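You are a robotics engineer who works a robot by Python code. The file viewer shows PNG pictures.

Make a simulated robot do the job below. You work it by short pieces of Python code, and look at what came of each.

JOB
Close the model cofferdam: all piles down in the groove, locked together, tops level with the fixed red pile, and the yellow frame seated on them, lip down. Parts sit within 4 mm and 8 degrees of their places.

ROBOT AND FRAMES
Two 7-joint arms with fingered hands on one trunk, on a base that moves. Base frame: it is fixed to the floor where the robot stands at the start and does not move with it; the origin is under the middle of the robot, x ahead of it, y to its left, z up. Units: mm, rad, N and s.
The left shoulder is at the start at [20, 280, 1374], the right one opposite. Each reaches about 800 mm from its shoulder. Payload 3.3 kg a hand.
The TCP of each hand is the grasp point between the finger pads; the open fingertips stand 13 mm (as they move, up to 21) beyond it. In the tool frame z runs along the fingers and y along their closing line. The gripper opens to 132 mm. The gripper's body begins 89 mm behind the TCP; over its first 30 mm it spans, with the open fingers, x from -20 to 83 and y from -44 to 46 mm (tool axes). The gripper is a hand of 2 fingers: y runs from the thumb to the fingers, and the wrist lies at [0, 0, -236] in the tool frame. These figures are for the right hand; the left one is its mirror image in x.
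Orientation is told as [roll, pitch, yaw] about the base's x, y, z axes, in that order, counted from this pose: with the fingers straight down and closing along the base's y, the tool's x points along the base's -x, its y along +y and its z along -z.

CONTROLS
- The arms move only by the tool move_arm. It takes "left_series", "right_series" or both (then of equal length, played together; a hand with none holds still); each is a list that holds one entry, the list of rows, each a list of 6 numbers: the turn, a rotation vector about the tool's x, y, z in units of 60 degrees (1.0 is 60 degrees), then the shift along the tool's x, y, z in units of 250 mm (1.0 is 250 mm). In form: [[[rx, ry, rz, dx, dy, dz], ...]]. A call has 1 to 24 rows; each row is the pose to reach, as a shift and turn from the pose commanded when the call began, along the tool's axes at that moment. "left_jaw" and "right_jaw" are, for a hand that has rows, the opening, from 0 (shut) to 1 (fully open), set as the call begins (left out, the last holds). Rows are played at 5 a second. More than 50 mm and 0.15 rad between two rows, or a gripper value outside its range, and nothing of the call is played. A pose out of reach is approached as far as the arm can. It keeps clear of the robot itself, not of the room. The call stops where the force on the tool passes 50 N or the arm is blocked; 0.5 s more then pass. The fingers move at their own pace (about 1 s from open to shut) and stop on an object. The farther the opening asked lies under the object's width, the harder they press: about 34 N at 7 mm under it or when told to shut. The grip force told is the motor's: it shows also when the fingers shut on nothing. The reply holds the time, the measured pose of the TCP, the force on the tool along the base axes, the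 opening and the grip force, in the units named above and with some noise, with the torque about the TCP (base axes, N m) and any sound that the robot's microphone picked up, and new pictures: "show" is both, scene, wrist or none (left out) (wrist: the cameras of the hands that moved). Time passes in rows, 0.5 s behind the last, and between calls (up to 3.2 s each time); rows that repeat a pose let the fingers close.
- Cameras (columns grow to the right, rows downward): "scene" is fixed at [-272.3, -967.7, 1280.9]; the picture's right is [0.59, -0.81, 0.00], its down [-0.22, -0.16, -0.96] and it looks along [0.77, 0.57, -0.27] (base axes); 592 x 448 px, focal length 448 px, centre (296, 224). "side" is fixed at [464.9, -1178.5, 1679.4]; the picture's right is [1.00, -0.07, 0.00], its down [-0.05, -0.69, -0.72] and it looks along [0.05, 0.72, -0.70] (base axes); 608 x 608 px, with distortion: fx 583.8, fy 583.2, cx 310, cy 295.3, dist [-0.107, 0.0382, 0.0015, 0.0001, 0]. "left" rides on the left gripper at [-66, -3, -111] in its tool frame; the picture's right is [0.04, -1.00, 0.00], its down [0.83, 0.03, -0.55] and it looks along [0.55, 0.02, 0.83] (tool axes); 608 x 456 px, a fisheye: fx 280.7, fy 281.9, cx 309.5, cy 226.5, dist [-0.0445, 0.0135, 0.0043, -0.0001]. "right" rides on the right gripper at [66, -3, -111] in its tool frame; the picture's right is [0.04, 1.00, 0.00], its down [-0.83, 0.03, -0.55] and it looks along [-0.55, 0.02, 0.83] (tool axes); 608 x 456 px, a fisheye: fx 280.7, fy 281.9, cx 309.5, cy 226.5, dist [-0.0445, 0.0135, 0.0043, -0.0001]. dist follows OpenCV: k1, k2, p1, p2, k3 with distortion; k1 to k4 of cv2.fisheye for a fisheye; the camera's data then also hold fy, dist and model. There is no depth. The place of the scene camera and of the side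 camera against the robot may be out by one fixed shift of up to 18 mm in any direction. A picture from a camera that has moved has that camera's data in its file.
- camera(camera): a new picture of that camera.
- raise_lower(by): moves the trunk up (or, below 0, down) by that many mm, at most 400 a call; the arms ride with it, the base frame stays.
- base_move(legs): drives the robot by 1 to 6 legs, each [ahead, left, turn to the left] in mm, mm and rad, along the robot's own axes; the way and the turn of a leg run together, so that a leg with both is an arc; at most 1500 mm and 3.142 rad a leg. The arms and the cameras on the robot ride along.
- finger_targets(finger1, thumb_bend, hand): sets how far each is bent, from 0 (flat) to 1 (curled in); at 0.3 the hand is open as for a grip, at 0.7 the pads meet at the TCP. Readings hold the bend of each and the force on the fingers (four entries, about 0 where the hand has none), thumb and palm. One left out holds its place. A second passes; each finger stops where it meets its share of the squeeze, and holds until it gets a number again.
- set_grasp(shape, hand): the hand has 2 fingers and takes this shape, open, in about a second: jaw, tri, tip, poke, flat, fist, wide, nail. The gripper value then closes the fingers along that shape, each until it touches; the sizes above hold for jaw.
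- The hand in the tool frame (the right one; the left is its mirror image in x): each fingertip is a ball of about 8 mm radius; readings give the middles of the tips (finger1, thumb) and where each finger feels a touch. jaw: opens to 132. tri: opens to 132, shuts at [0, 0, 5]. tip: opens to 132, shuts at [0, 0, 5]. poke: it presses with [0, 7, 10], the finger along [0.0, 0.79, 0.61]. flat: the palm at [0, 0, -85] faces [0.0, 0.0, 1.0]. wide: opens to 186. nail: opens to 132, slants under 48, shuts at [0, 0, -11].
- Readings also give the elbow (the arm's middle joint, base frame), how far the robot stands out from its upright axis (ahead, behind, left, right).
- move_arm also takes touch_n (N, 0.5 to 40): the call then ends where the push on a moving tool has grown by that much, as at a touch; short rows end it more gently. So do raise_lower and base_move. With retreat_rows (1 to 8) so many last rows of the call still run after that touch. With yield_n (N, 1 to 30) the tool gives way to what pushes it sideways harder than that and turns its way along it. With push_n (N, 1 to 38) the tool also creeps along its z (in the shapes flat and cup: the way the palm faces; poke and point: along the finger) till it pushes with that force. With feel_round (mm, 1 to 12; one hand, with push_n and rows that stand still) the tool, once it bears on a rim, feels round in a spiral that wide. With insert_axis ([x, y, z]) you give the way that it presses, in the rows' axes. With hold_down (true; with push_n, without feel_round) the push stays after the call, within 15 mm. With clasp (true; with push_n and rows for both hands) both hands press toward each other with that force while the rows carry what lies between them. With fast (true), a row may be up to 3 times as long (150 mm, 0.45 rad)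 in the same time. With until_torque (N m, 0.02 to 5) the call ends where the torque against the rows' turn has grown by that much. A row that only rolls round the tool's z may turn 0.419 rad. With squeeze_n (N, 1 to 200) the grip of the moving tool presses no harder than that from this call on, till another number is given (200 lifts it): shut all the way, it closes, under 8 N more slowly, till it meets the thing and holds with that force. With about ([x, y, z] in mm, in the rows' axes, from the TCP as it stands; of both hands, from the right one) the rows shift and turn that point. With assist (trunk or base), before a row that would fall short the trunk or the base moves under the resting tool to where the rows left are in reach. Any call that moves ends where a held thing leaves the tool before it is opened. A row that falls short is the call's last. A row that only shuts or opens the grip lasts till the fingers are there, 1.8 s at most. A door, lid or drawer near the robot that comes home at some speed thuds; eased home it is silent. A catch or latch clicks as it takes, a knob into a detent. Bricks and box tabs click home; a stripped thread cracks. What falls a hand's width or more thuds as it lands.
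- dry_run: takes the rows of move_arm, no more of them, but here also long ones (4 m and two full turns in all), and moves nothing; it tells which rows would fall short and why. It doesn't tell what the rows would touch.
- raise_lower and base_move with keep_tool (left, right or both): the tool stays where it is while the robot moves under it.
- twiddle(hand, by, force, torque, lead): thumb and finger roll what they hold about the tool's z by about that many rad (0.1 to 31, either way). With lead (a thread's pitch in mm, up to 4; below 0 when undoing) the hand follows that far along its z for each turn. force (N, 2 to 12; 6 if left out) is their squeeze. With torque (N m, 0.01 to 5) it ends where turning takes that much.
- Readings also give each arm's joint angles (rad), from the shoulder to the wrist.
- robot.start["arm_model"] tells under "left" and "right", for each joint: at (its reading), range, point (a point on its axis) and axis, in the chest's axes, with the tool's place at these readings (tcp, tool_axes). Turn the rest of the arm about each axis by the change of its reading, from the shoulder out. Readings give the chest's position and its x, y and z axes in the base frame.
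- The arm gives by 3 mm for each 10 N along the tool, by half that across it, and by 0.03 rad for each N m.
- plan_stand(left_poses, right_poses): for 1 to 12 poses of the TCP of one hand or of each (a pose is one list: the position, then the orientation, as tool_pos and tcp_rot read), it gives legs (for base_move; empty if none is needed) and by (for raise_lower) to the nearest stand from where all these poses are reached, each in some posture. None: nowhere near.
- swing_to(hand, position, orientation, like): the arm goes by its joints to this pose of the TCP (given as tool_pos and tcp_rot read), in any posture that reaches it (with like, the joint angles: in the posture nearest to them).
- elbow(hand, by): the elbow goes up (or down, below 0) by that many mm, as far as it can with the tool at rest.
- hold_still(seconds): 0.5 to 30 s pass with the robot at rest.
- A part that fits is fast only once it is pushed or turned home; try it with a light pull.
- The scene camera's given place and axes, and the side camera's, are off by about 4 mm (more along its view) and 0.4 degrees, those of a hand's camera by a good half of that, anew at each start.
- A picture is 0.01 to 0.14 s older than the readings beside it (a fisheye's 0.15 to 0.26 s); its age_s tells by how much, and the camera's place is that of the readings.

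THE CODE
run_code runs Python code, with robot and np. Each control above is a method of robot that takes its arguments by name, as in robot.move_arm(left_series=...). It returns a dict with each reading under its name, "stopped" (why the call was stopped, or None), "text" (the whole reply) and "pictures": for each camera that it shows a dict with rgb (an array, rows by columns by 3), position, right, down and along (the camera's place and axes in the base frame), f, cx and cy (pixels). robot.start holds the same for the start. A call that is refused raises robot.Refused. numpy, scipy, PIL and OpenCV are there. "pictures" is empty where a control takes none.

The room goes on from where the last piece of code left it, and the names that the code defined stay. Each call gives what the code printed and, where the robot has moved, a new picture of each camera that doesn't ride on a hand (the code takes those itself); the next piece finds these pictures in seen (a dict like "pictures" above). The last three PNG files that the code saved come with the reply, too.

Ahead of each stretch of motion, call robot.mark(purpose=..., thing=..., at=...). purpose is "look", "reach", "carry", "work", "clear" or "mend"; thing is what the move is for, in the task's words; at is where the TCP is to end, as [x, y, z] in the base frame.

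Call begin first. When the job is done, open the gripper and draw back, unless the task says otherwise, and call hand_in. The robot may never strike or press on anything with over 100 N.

Request:
begin()

```text
The code runs in /workdir/runs/start0.
time_s: 0.0
left_tool_pos: [273.1, 343.4, 1281.2]
left_tcp_rot: [0.002, 0.002, 0.0]
left_contact_force: [0.5, -0.5, -1.3]
left_torque: [0.02, 0.0, -0.02]
left_width: 131.7
left_gripper_force: 0.0
left_shape: jaw
left_bend: [0.3, 0.3]
left_finger forces: [0.2, 0.1, 0.1, 0.1, 0.0, 0.0]
left_fingertips: [[0.9, 73.8, 4.8], [0.1, -74.9, 4.7]]
left_joint angles: [2.937, -0.361, 2.428, 2.232, 0.663, 0.873, -1.723]
left_elbow: [96.1, 196.2, 1645.1]
right_tool_pos: [253.4, -382.9, 1197.0]
right_tcp_rot: [0.002, 0.002, 0.001]
right_contact_force: [-0.1, 0.1, -0.2]
right_torque: [0.0, 0.01, 0.0]
right_width: 131.8
right_gripper_force: 0.1
right_shape: jaw
right_bend: [0.3, 0.3]
right_finger forces: [0.1, 0.0, 0.0, 0.1, 0.0, 0.0]
right_fingertips: [[0.6, 74.6, 5.3], [0.0, -74.9, 4.7]]
right_joint angles: [-0.223, 2.215, 0.443, 2.382, -1.176, 0.522, 1.138]
right_elbow: [86.6, -504.5, 1548.4]
trunk travel left (down, up): [-655.0, 106.0]
robot x, y, heading: [1.2, 0.2, 0.001]
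stands out: [364.0, 280.0, 426.0, 581.0]
chest position: [3.6, -1.6, 1372.6]
chest axes: [[1.0, 0.0, -0.0039], [0.0, 1.0, 0.0011], [0.0039, -0.0011, 1.0]]
at 0 s; pictures: scene, side
```

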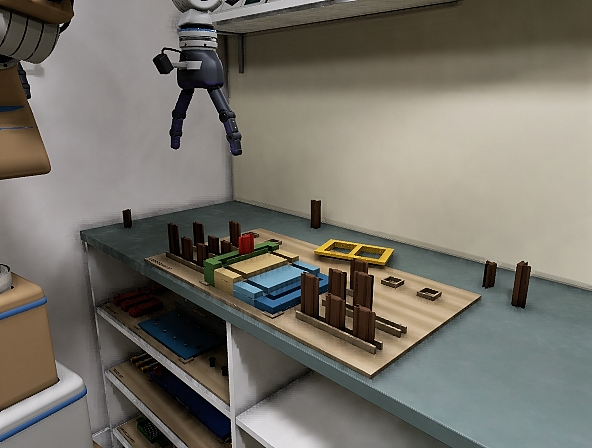

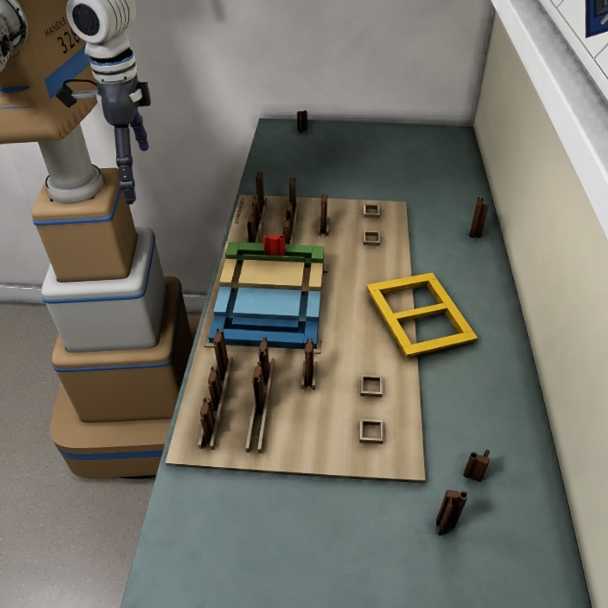

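```python
from PIL import Image
import cv2, json
print(robot.start.keys())
print({k:(v if k!='rgb' else v.shape) for k,v in robot.start['pictures']['side'].items()})
print({k:(v if k!='rgb' else v.shape) for k,v in robot.start['pictures']['scene'].items()})
def crop(p,box,s,name):
    im=Image.fromarray(p['rgb'] if isinstance(p,dict) else p).crop(box)
    im=im.resize((im.width*s,im.height*s),Image.LANCZOS); im.save(name)
P0=robot.start['pictures']
crop(P0['side'],(160,150,500,490),4,'a.png')
crop(P0['scene'],(130,190,500,390),4,'b.png')
print(robot.start['arm_model'])
```

```text
dict_keys(['stopped', 'text', 'time_s', 'left_tool_pos', 'left_tcp_rot', 'left_contact_force', 'left_torque', 'left_width', 'left_gripper_force', 'left_shape', 'left_bend', 'left_finger forces', 'left_fingertips', 'left_joint angles', 'left_elbow', 'right_tool_pos', 'right_tcp_rot', 'right_contact_force', 'right_torque', 'right_width', 'right_gripper_force', 'right_shape', 'right_bend', 'right_finger forces', 'right_fingertips', 'right_joint angles', 'right_elbow', 'trunk travel left (down, up)', 'robot x, y, heading', 'stands out', 'chest position', 'chest axes', 'pictures', 'arm_model'])
{'position': array([  464.9, -1178.5,  1679.4]), 'right': array([ 0.9975, -0.0709,  0.    ]), 'down': array([-0.0493, -0.6938, -0.7185]), 'along': array([ 0.051 ,  0.7167, -0.6955]), 'f': 583.8, 'cx': 310.0, 'cy': 295.3, 'fy': 583.2, 'dist': array([-1.07e-01,  3.82e-02,  1.50e-03,  1.00e-04,  0.00e+00]), 'model': 'radial', 'age_s': 0.029, 'rgb': (608, 608, 3)}
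{'position': array([-272.3, -967.7, 1280.9]), 'right': array([ 0.5931, -0.8051,  0.    ]), 'down': array([-0.2205, -0.1625, -0.9618]), 'along': array([ 0.7743,  0.5704, -0.2739]), 'f': 447.9, 'cx': 296.0, 'cy': 224.0, 'age_s': 0.026, 'rgb': (448, 592, 3)}
{'left': {'at': [2.93721, -0.36093, 2.42758, 2.2321, 0.66357, 0.87266, -1.72299], 'range': [[-1.15192, 2.96706], [-0.40143, 2.56563], [-2.56563, 2.56563], [0.03491, 2.51327], [-1.46608, 1.46608], [-2.00713, 2.00713], [-3.00197, 3.00197]], 'point': [[17.1, 215.6, 0.7], [17.1, 281.7, 0.6], [33.5, 250.9, 80.7], [94.0, 196.5, 269.7], [212.0, 337.9, 191.6], [265.8, 346.1, 146.3], [266.1, 346.0, 91.3]], 'axis': [[0.0, -1.0, 0.0011], [-0.9796, 0.0002, 0.2008], [-0.1879, 0.3521, -0.9169], [-0.5879, 0.7075, 0.3922], [-0.6315, -0.0984, -0.7691], [-0.1518, 0.9884, -0.0019], [-0.0051, 0.0011, 1.0]], 'slides': [False, False, False, False, False, False, False], 'tcp': [267.1, 345.8, -90.0], 'tool_axes': [[-1.0, -0.0001, -0.0051], [-0.0001, 1.0, -0.0011], [0.0051, -0.0011, -1.0]]}, 'right': {'at': [-0.2227, 2.21482, 0.44262, 2.38168, -1.17583, 0.52185, 1.13726], 'range': [[-1.15192, 2.96706], [-0.40143, 2.56563], [-2.56563, 2.56563], [0.03491, 2.51327], [-1.46608, 1.46608], [-2.00713, 2.00713], [-3.00197, 3.00197]], 'point': [[17.1, -212.7, 1.2], [17.1, -278.7, 1.2], [28.5, -348.5, 52.5], [82.4, -504.1, 176.0], [216.2, -364.6, 124.6], [248.5, -379.5, 63.4], [248.8, -379.6, 8.4]], 'axis': [[0.0, -1.0, 0.0011], [-0.9758, 0.0002, 0.2188], [0.1313, -0.799, 0.5867], [-0.2599, 0.5434, 0.7982], [0.784, -0.3638, 0.503], [0.4203, 0.9074, 0.0012], [0.0052, -0.0011, -1.0]], 'slides': [False, False, False, False, False, False, False], 'tcp': [249.8, -379.8, -173.0], 'tool_axes': [[-1.0, 0.0003, -0.0052], [0.0003, 1.0, -0.0011], [0.0052, -0.0011,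 -1.0]]}}
at 0 s; pictures: a.png, b.png
```

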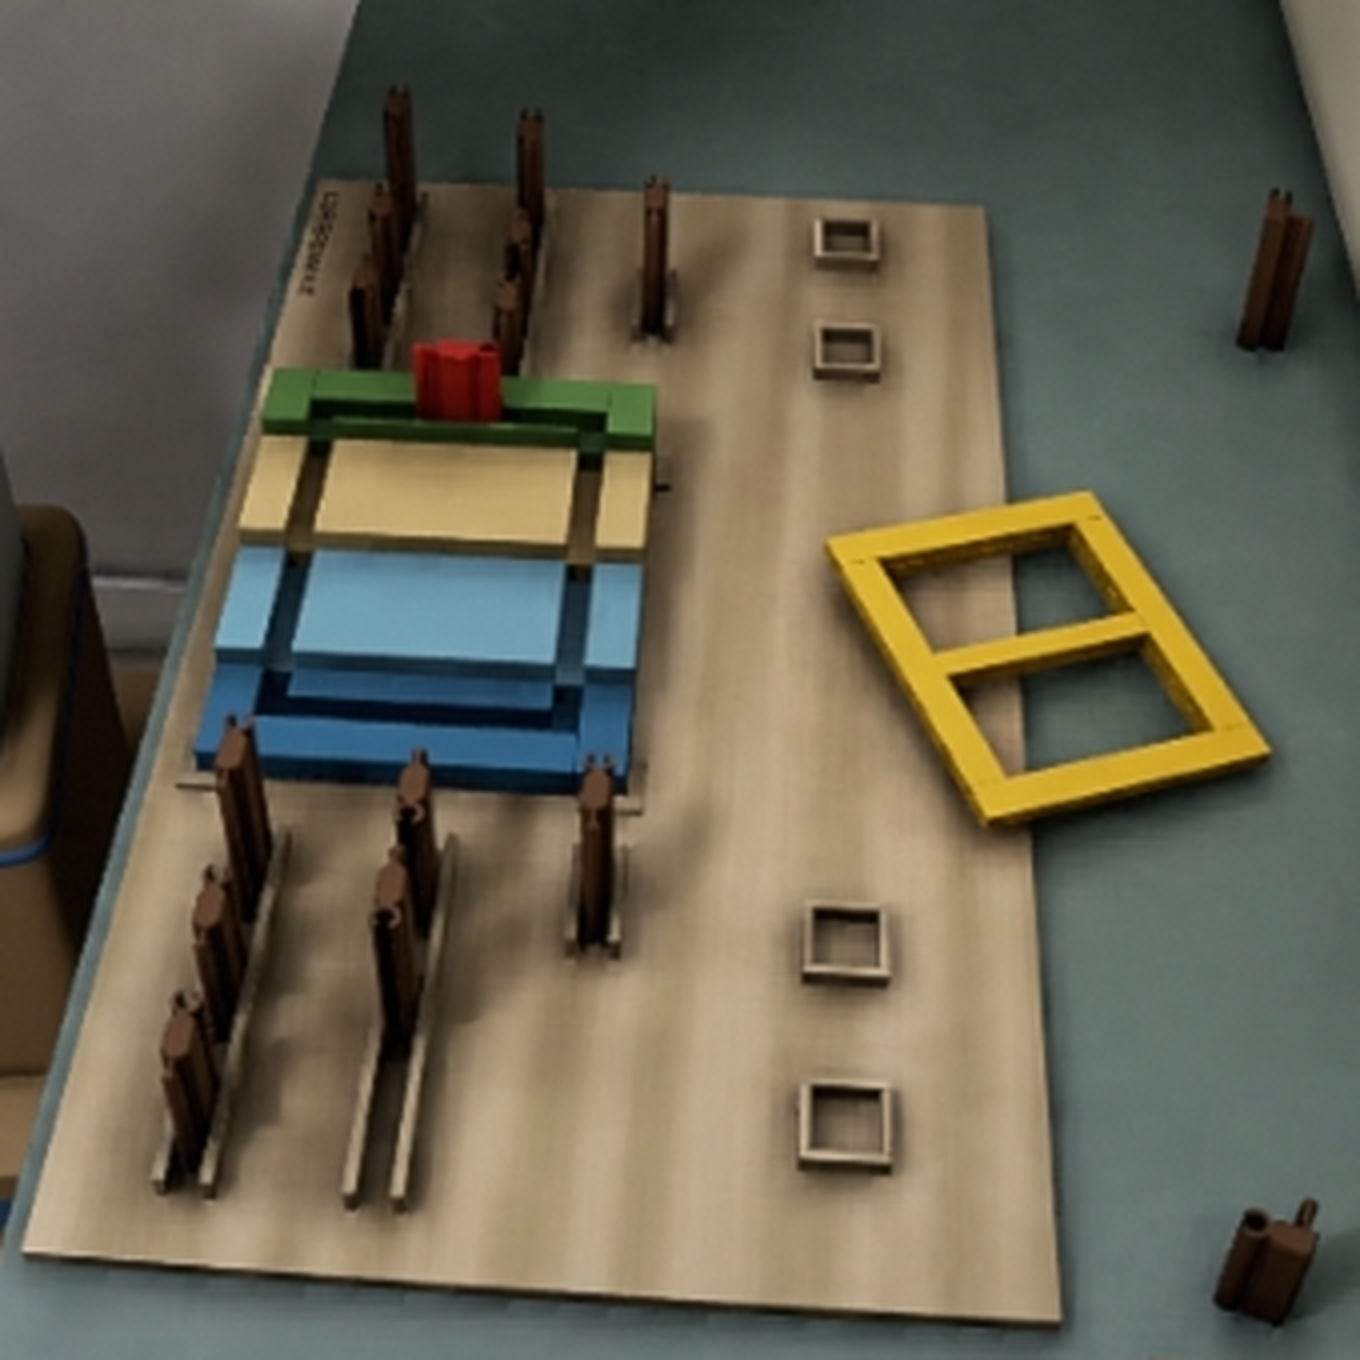

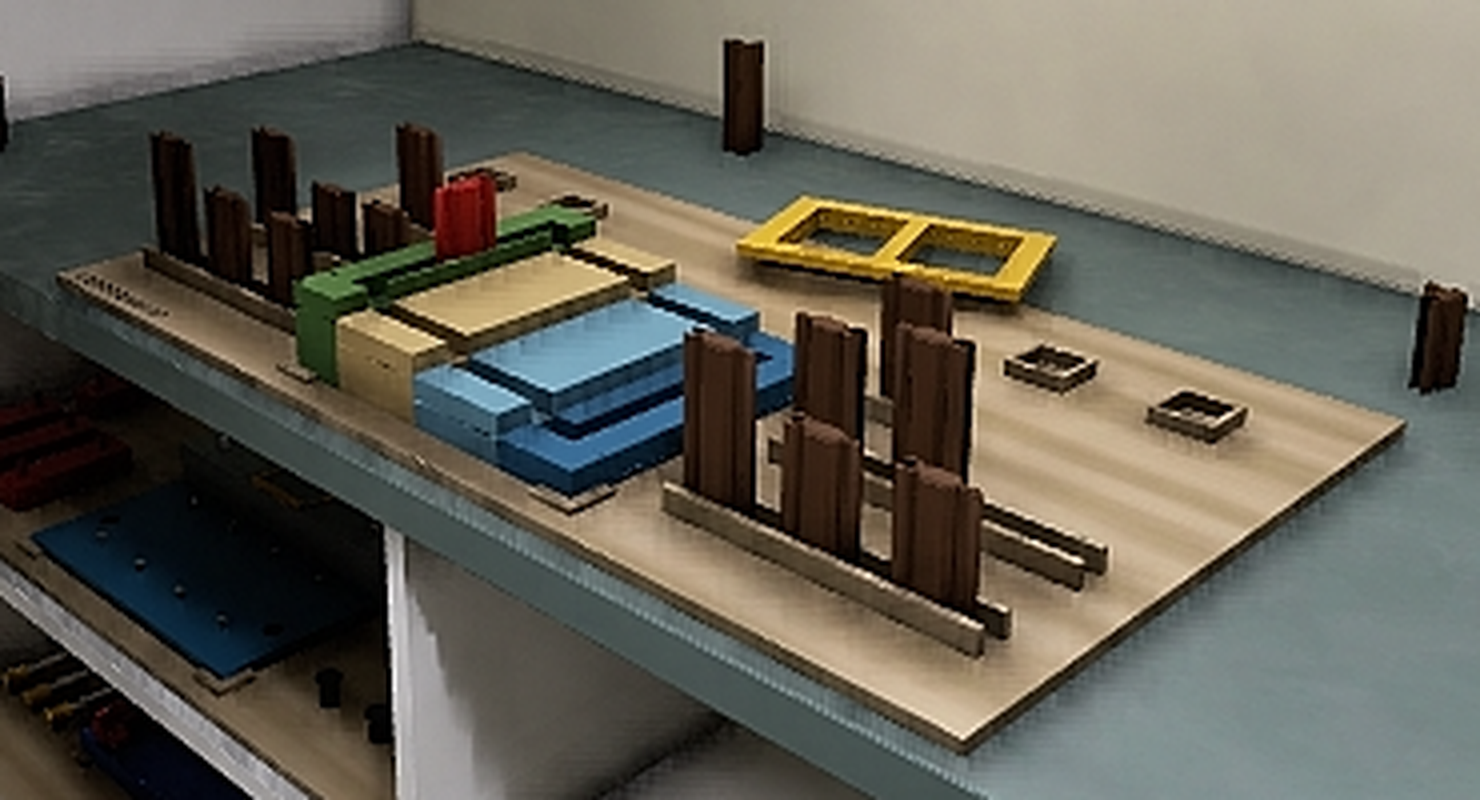

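```python
def cam(c):
    r=robot.camera(camera=c)
    return r['pictures'][c]
def camavg(c,n=6):
    ps=[cam(c) for i in range(n)]
    p=dict(ps[0]); p['rgb']=np.clip(np.mean([q['rgb'].astype(float) for q in ps],0)+.5,0,255).astype(np.uint8)
    return p
L0=cam('left'); R0=cam('right')
print({k:(v if k!='rgb' else v.shape) for k,v in L0.items()})
print({k:(v if k!='rgb' else v.shape) for k,v in R0.items()})
crop(L0,(0,0,608,456),2,'a.png'); crop(R0,(0,0,608,456),2,'b.png')
```

```text
{'position': array([ 338.9,  340.1, 1392.2]), 'right': array([-0.0408, -0.9992, -0.0019]), 'down': array([-0.8324,  0.033 ,  0.5532]), 'along': array([-0.5526,  0.0242, -0.833 ]), 'f': 280.7, 'cx': 309.5, 'cy': 226.5, 'fy': 281.9, 'dist': array([-0.0445,  0.0135,  0.0043, -0.0001]), 'model': 'fisheye', 'age_s': 0.236, 'rgb': (456, 608, 3)}
{'position': array([ 188.7, -385.5, 1308.5]), 'right': array([-0.0399,  0.9992,  0.0013]), 'down': array([0.8331, 0.0325, 0.5522]), 'along': array([ 0.5517,  0.023 , -0.8337]), 'f': 280.7, 'cx': 309.5, 'cy': 226.5, 'fy': 281.9, 'dist': array([-0.0445,  0.0135,  0.0043, -0.0001]), 'model': 'fisheye', 'age_s': 0.209, 'rgb': (456, 608, 3)}
at 0 s; pictures: a.png, b.png
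```

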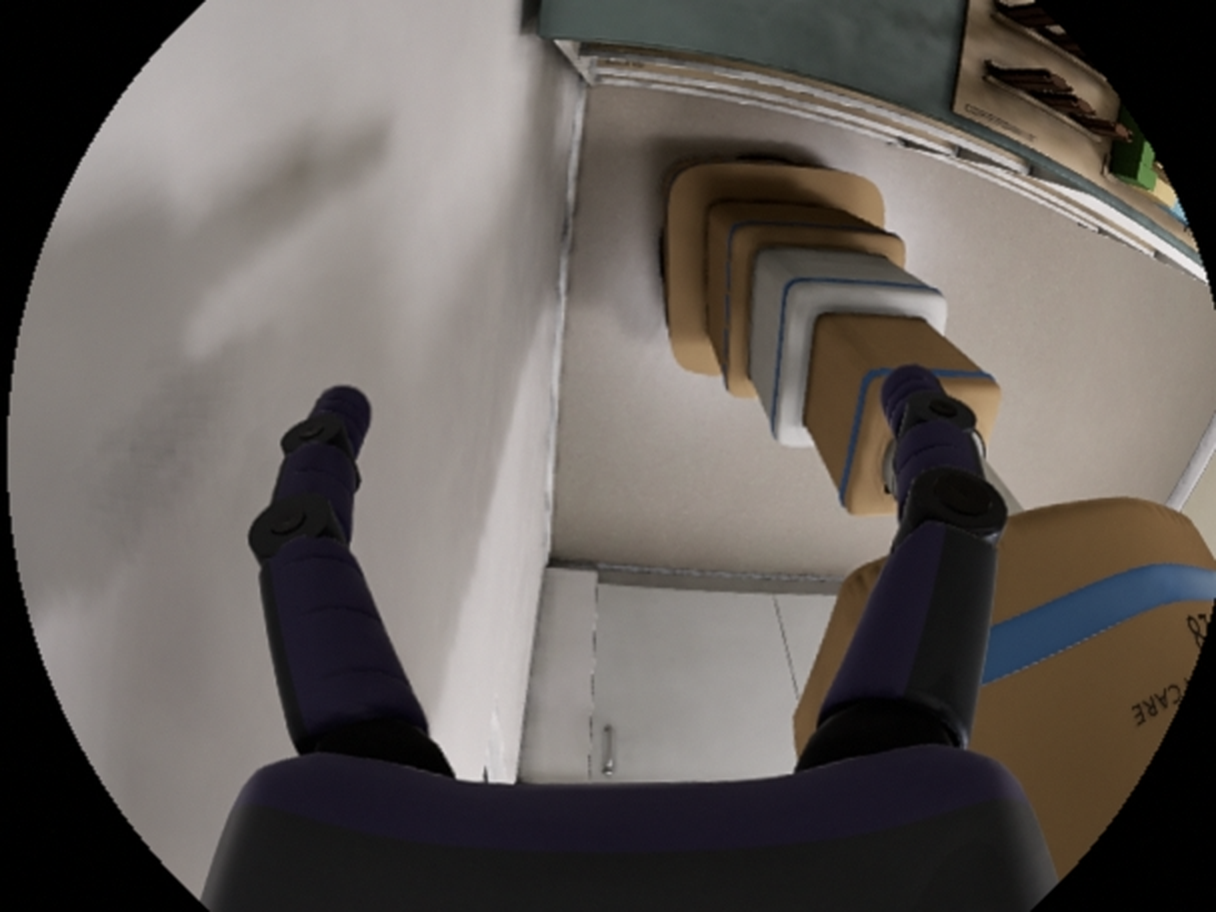

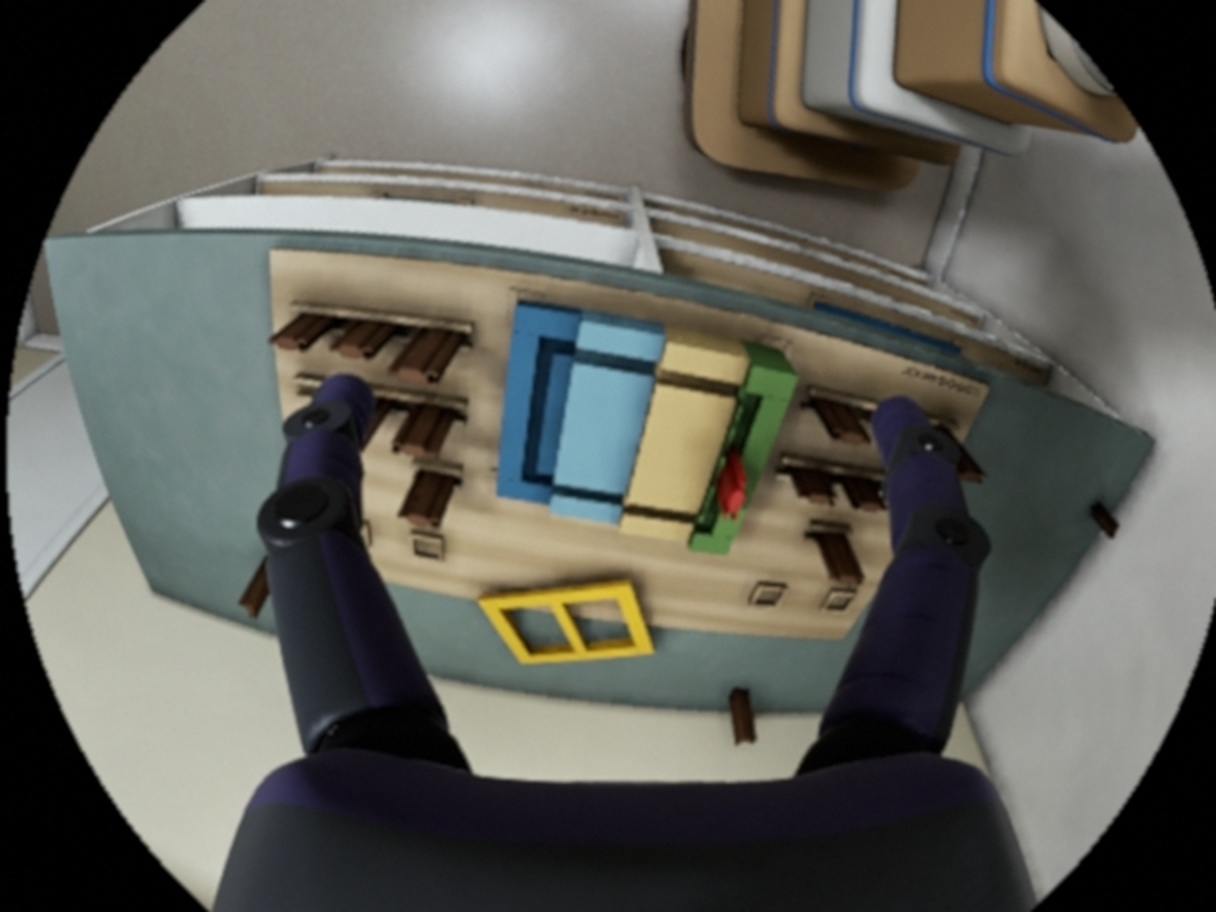

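```python
from scipy.spatial.transform import Rotation as Rot
from scipy.optimize import least_squares
from PIL import ImageDraw
def camR(p):
    R=np.array([p['right'],p['down'],p['along']],float)
    u,s,vt=np.linalg.svd(R); return u@vt
def proj(p,X):
    X=np.atleast_2d(np.array(X,float)); Y=(X-np.array(p['position']))@camR(p).T
    fx=p['f']; fy=p.get('fy',fx); m=p.get('model',None)
    if m=='fisheye':
        r=np.hypot(Y[:,0],Y[:,1]); th=np.arctan2(r,Y[:,2]); k=p['dist']
        td=th*(1+k[0]*th**2+k[1]*th**4+k[2]*th**6+k[3]*th**8)
        s=td/np.maximum(r,1e-9); x=Y[:,0]*s; y=Y[:,1]*s
    else:
        x=Y[:,0]/Y[:,2]; y=Y[:,1]/Y[:,2]
        if m=='radial':
            k1,k2,p1,p2,k3=p['dist']; r2=x*x+y*y; d=1+k1*r2+k2*r2**2+k3*r2**3
            x,y=x*d+2*p1*x*y+p2*(r2+2*x*x), y*d+p1*(r2+2*y*y)+2*p2*x*y
    return np.stack([fx*x+p['cx'],fy*y+p['cy']],1)
def ray(p,uv):
    fx=p['f']; fy=p.get('fy',fx); m=p.get('model',None)
    x=(uv[0]-p['cx'])/fx; y=(uv[1]-p['cy'])/fy
    if m=='fisheye':
        td=np.hypot(x,y); th=td; k=p['dist']
        for i in range(30): th=td/(1+k[0]*th**2+k[1]*th**4+k[2]*th**6+k[3]*th**8)
        d=np.array([np.sin(th)*x/max(td,1e-9),np.sin(th)*y/max(td,1e-9),np.cos(th)])
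    else:
        if m=='radial':
            k1,k2,p1,p2,k3=p['dist']; x0,y0=x,y
            for i in range(30):
                r2=x*x+y*y; d=1+k1*r2+k2*r2**2+k3*r2**3
                x,y=(x0-2*p1*x*y-p2*(r2+2*x*x))/d,(y0-p1*(r2+2*y*y)-2*p2*x*y)/d
        d=np.array([x,y,1.]); d/=np.linalg.norm(d)
    return camR(p).T@d
def onz(p,uv,z):
    d=ray(p,uv); o=np.array(p['position'],float); return o+d*(z-o[2])/d[2]
def tri(obs):
    A=np.zeros((3,3)); b=np.zeros(3)
    for p,uv in obs:
        d=ray(p,uv); M=np.eye(3)-np.outer(d,d); A+=M; b+=M@np.array(p['position'],float)
    X=np.linalg.solve(A,b)
    return X,[np.round(proj(p,X)[0]-np.array(uv),1) for p,uv in obs]
def zoom(p,box,s,name,pts=None,lines=None,gamma=1.0,grid=10):
    a=p['rgb'] if isinstance(p,dict) else p
    if gamma!=1: a=(255*(a/255.)**gamma).astype(np.uint8)
    im=Image.fromarray(a).crop(box); im=im.resize((int(im.width*s),int(im.height*s)),Image.BICUBIC)
    d=ImageDraw.Draw(im)
    T=lambda u,v:((u+.5-box[0])*s,(v+.5-box[1])*s)
    if grid:
        for u in range(int(np.ceil(box[0]/grid))*grid,box[2],grid):
            x,_=T(u,0); d.line([x,0,x,8],fill=(255,255,0)); d.text((x+2,8),str(u),fill=(255,255,0))
        for v in range(int(np.ceil(box[1]/grid))*grid,box[3],grid):
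            _,y=T(0,v); d.line([0,y,8,y],fill=(255,255,0)); d.text((10,y-5),str(v),fill=(255,255,0))
    if lines is not None:
        for l in lines:
            q=proj(p,l); d.line([T(*t) for t in q],fill=(0,255,0),width=1)
    if pts is not None:
        for t in proj(p,pts):
            x,y=T(*t); d.line([x-4,y,x+4,y],fill=(0,255,255)); d.line([x,y-4,x,y+4],fill=(0,255,255))
    im.save(name); return im
SD=camavg('side',10); SC=camavg('scene',10); R0=camavg('right',10)
zoom(SD,(195,160,345,360),7,'a.png',gamma=.75); zoom(SC,(140,205,400,380),6,'b.png',gamma=.7); zoom(R0,(125,110,505,380),4,'c.png',gamma=.8,grid=20)
```

```text
at 0 s; pictures: a.png, b.png, c.png
```

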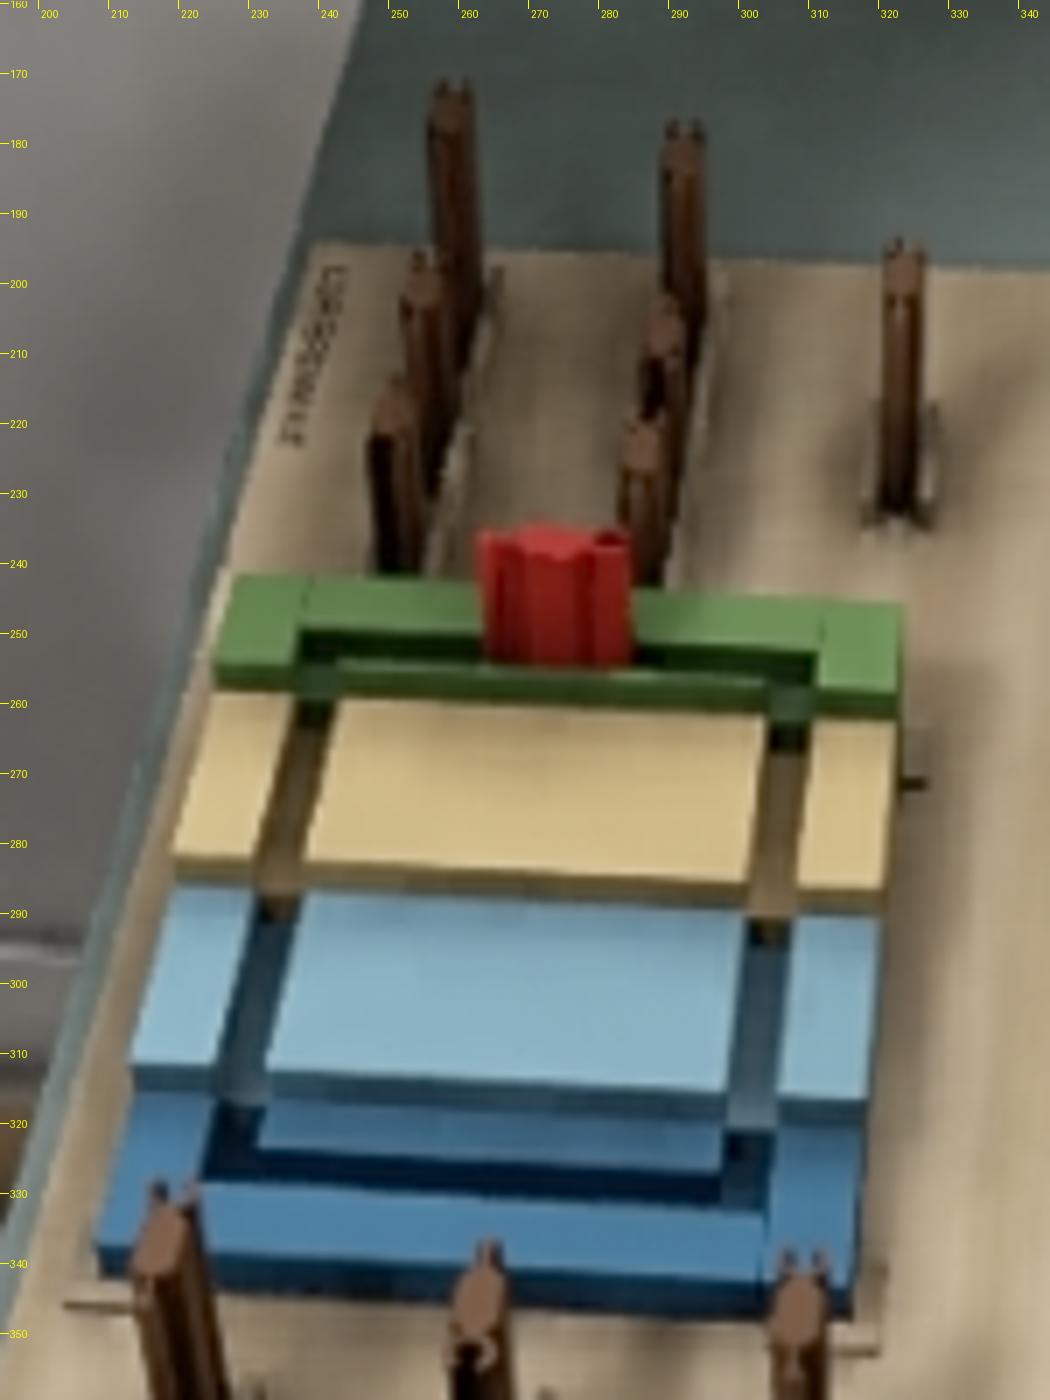

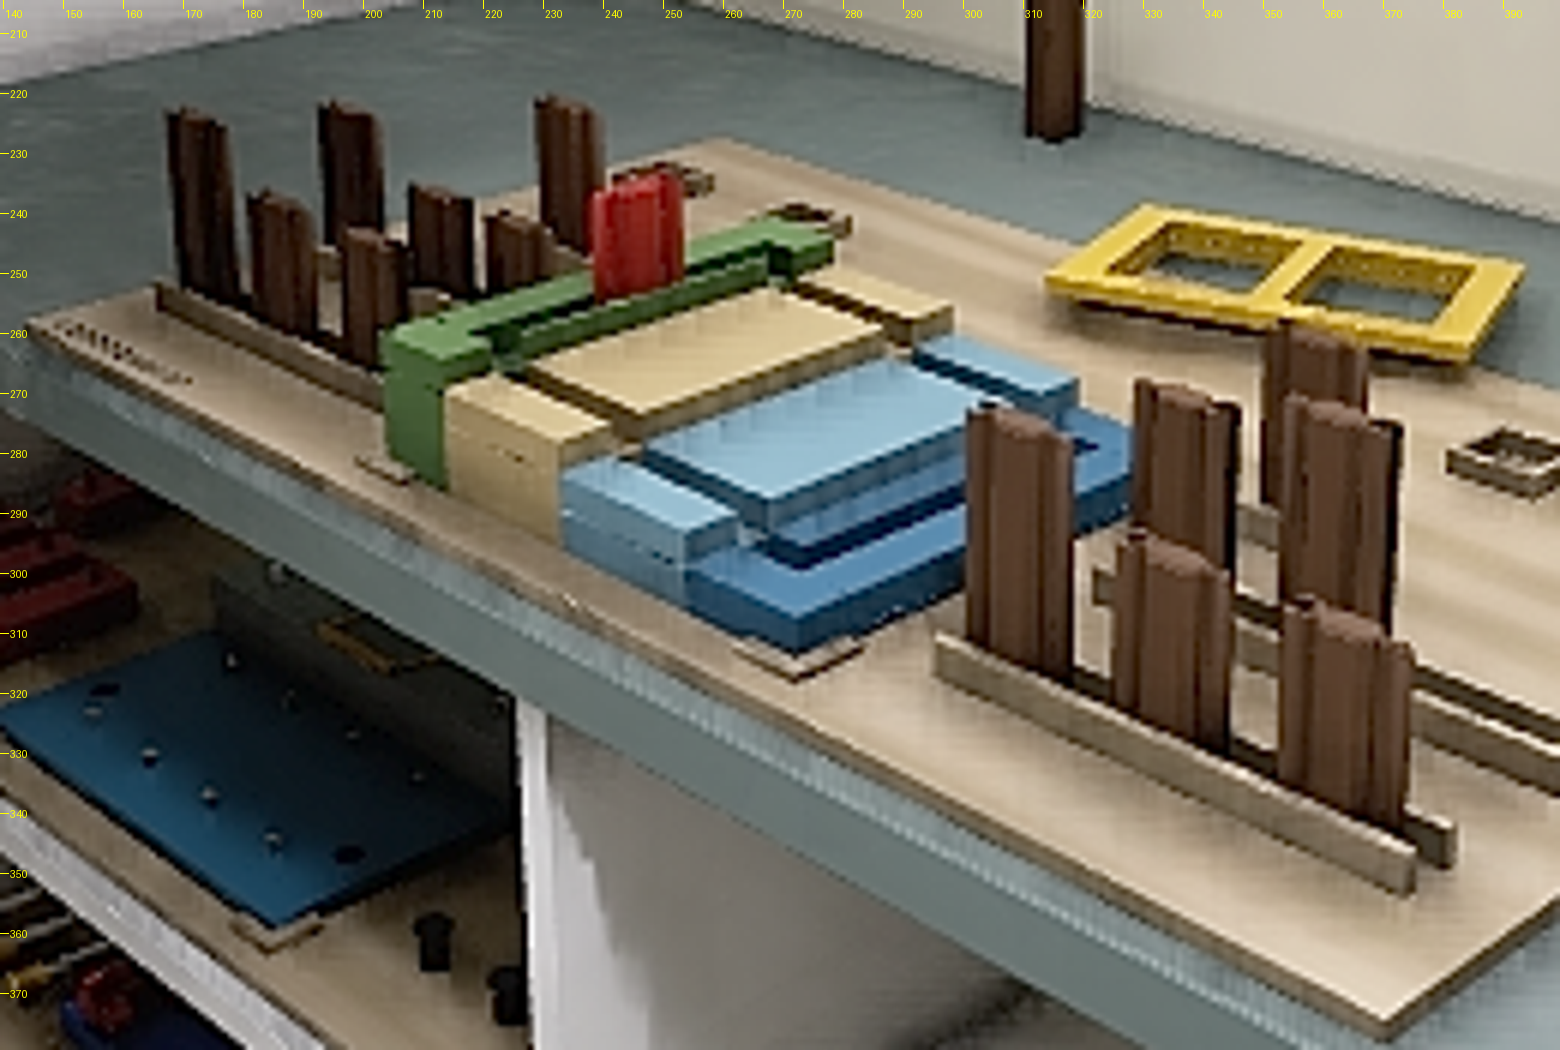

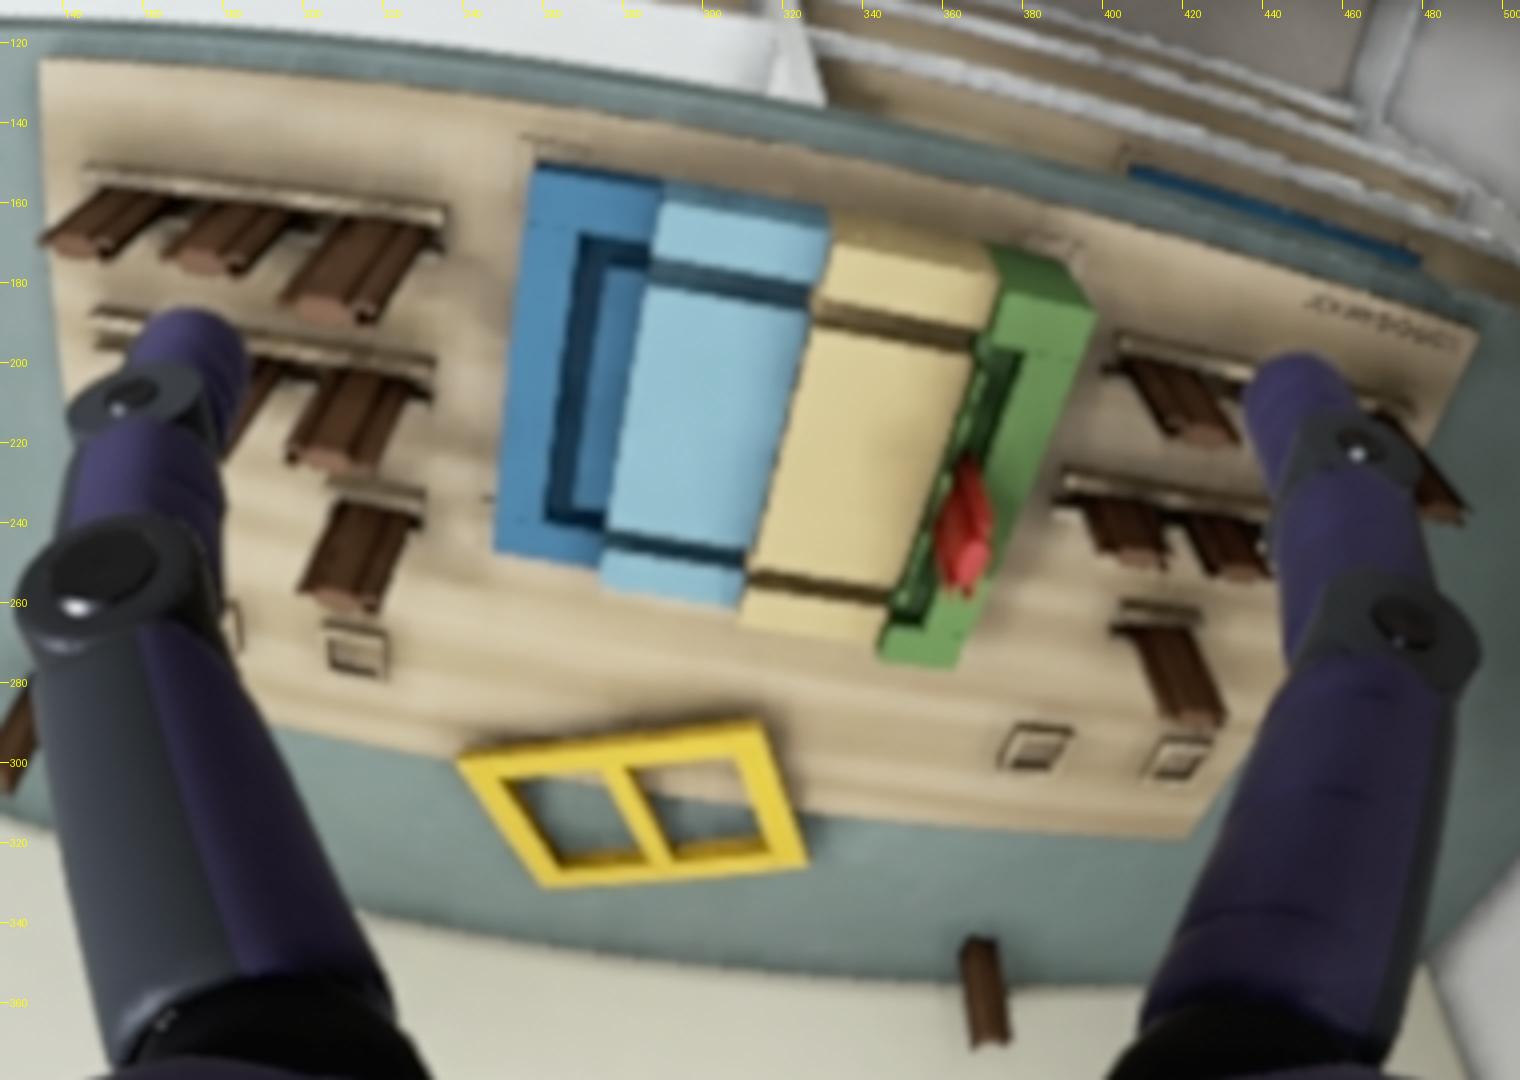

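```python
np.set_printoptions(precision=1,suppress=True,linewidth=160)
pts={
'db--':[(208.1,337.1),(272.3,307.0),(257.8,151.5)],
'db+-':[(316.6,343.4),None,(247.8,247)],
'g-+':[(227.8,241.6),(203.7,259.5),(398.8,188.3)],
'g++':[(323.5,245.9),(270.3,240.8),(363.3,276.5)],
'b--':[(165,462),(370.3,374.5),(134.5,124.5)],
'b-+':[(238.8,193.9),(143.7,257.5),(494.5,192.5)],
'b++':[(405.8,201.3),(259.8,227.5),(421.5,319)],
'b+-':[(424.5,479.5),(480.8,295.3),None],
'redtop':[(272.5,236.7),(245.5,234.5),(364.5,248)],
}
for k,v in pts.items():
    o=[(p,uv) for p,uv in zip([SD,SC,R0],v) if uv is not None]
    print(k,*tri(o), tri([(SD,v[0]),(R0,v[2])])[0] if v[2] else '')
zoom(SD,(420,430,510,550),9,'a.png',gamma=.6); zoom(SD,(270,95,510,255),6,'b.png',gamma=.6); zoom(SD,(190,320,330,460),9,'c.png',gamma=.6)
```

```text
db-- [ 330.6 -462.7  890.6] [array([0. , 0.5]), array([-1.8,  0.3]), array([-1.2,  1.7])] [ 329.3 -460.6  889. ]
db+- [ 523.4 -489.9  886.9] [array([-1.3,  1.3]), array([0.8, 1.6])] [ 523.4 -489.9  886.9]
g-+ [ 363.7 -240.1  930.6] [array([0.2, 0.9]), array([-0.8, -0.5]), array([-0.3,  0.5])] [ 363.  -239.8  932. ]
g++ [ 556.7 -269.1  928.3] [array([-0.1,  2.1]), array([-2.2,  0.1]), array([-0.9,  2.7])] [ 555.4 -265.4  926.7]
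b-- [ 273.6 -701.9  869.7] [array([0.5, 0.8]), array([-2.8,  0.7]), array([-1.4,  1.3])] [ 272.  -699.4  867.8]
b-+ [376.6   2.1 879.4] [array([-0.2,  1.9]), array([ 0.2, -0.7]), array([1.3, 0.5])] [376.   -3.7 885.3]
b++ [772.6 -51.4 874.9] [array([-0.5,  2.2]), array([-0.4, -0. ]), array([0.7, 1.6])] [772.5 -50.4 874.6]
b+- [ 667.8 -762.8  874. ] [array([0.2, 1.6]), array([-0.9, -0.7])] 
redtop [ 452.6 -287.9  973.7] [array([-1.4,  1.7]), array([-0.4,  0.4]), array([0.9, 3.3])] [ 452.6 -286.8  972.2]
at 0 s; pictures: a.png, b.png, c.png
```

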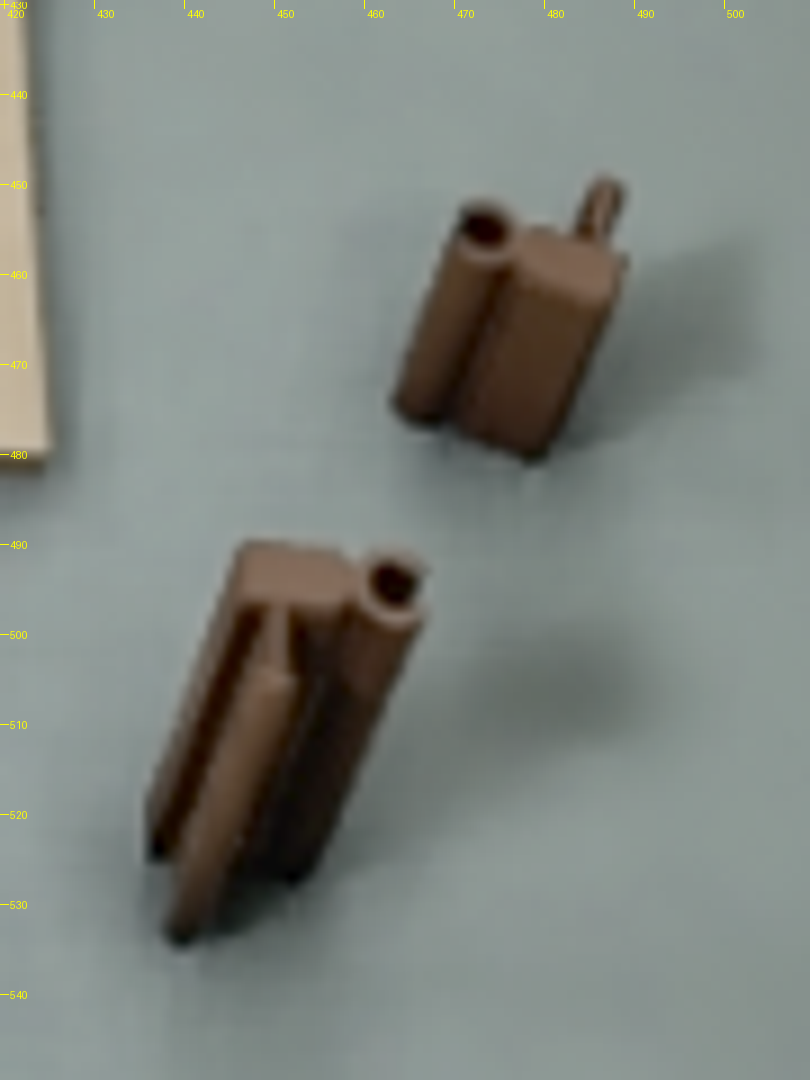

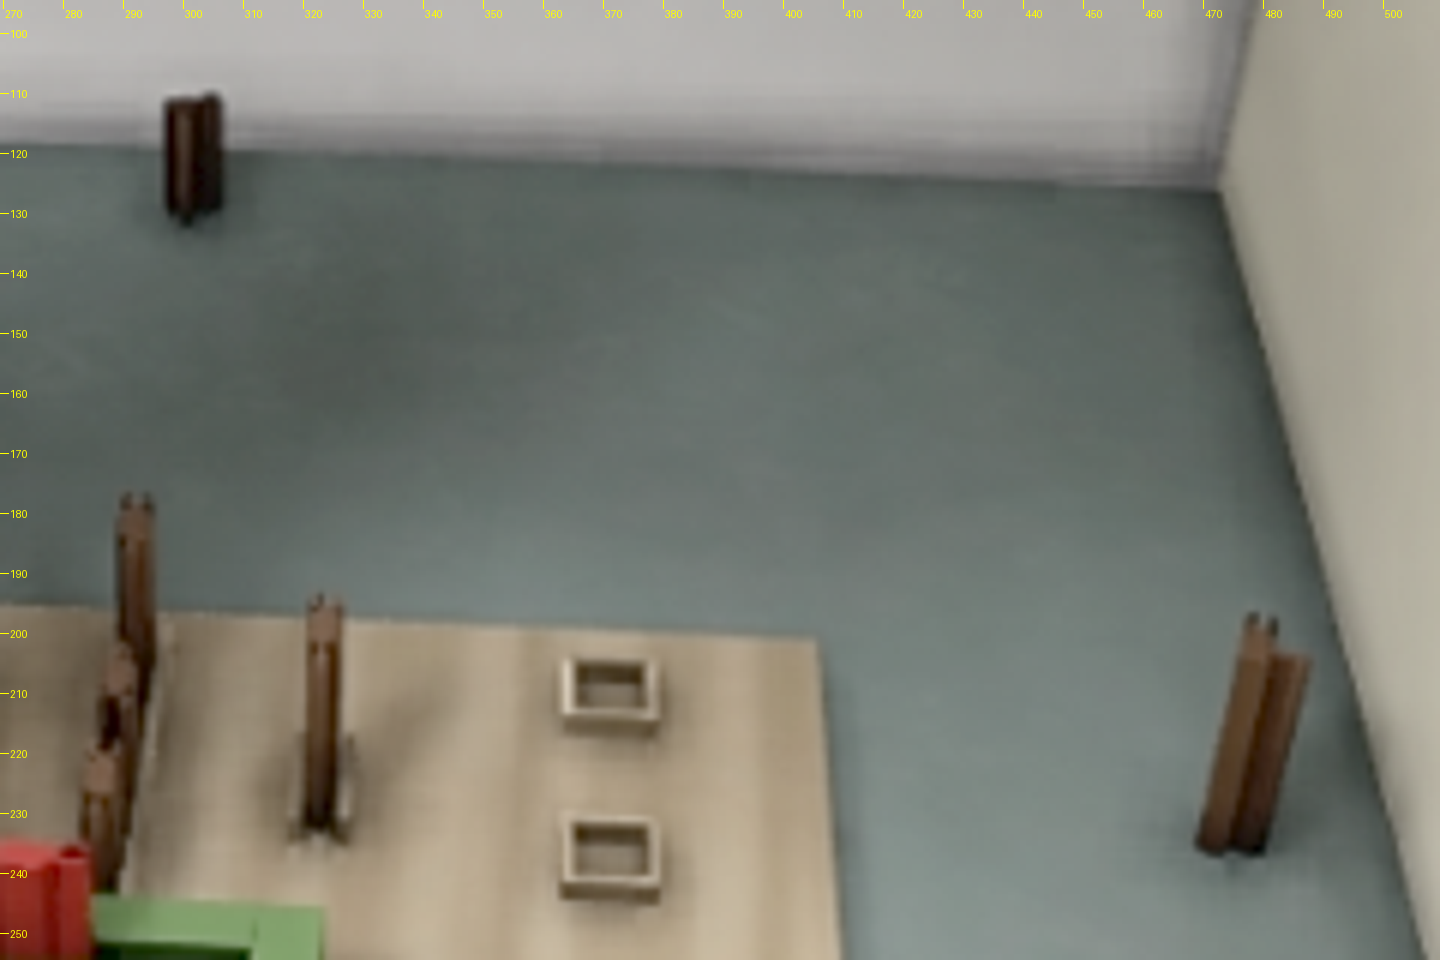

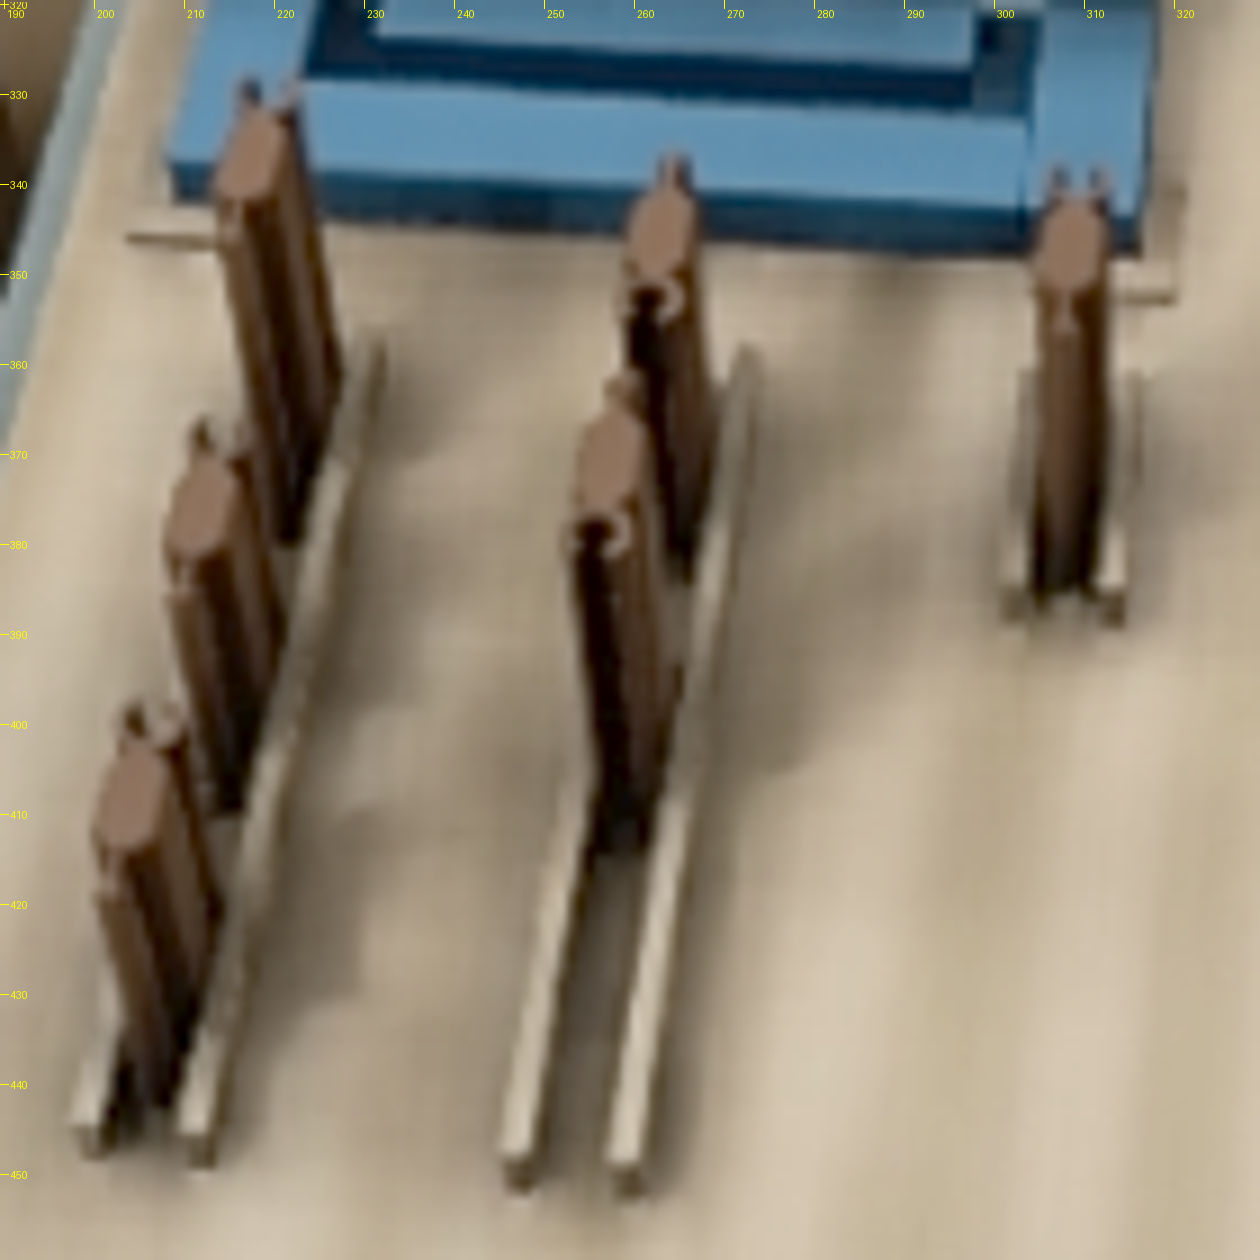

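```python
zoom(SC,(470,245,545,320),10,'a.png',gamma=.6); zoom(SC,(100,185,340,245),6,'b.png',gamma=.6)
zb=866
for k,uv in {'cNear':(444,526),'cNear2':(473,476),'cWall':(474,235),'cLeft':(301,129),'benchL0':(259,118),'benchL1':(473,126),'benchF':(121,607),'benchB':(590,560)}.items():
    print(k,onz(SD,uv,zb))
for k,uv in {'fr0':(367,286),'fr1':(433,273),'fr2':(477.5,338),'fr3':(406,354)}.items():
    print(k,onz(SD,uv,893))
for k,uv in {'base0':(52,440),'base1':(70,472),'base2':(165,478)}.items():
    print(k,onz(SD,uv,100),onz(SD,uv,0))
import inspect
print([m for m in dir(robot) if not m.startswith('_')])
for m in ['move_arm','dry_run','plan_stand','swing_to','base_move','raise_lower','set_grasp','finger_targets','mark','hold_still','elbow']:
    try: print(m,inspect.signature(getattr(robot,m)))
    except Exception as e: print(m,e)
```

```text
cNear [ 683.4 -831.6  866. ]
cNear2 [ 746.2 -756.7  866. ]
cWall [ 909.5 -170.1  866. ]
cLeft [547.5 349.2 866. ]
benchL0 [427.1 427.  866. ]
benchL1 [1052.8  340.2  866. ]
benchF [ 233.2 -913.7  866. ]
benchB [ 878.5 -900.6  866. ]
fr0 [ 636.5 -349.8  893. ]
fr1 [ 775.8 -320.8  893. ]
fr2 [ 818.  -500.8  893. ]
fr3 [ 680.5 -528.4  893. ]
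base0 [-279.6 -148.8  100. ] [-326.7  -83.6    0. ]
base1 [-197.4 -265.3  100. ] [-239.3 -207.5    0. ]
base2 [  95. -300.  100.] [  71.6 -244.4    0. ]
['Refused', 'start']
move_arm (**given)
dry_run (**given)
plan_stand (**given)
swing_to (**given)
base_move (**given)
raise_lower (**given)
set_grasp (**given)
finger_targets (**given)
mark (**given)
hold_still (**given)
elbow (**given)
at 0 s; pictures: a.png, b.png
```

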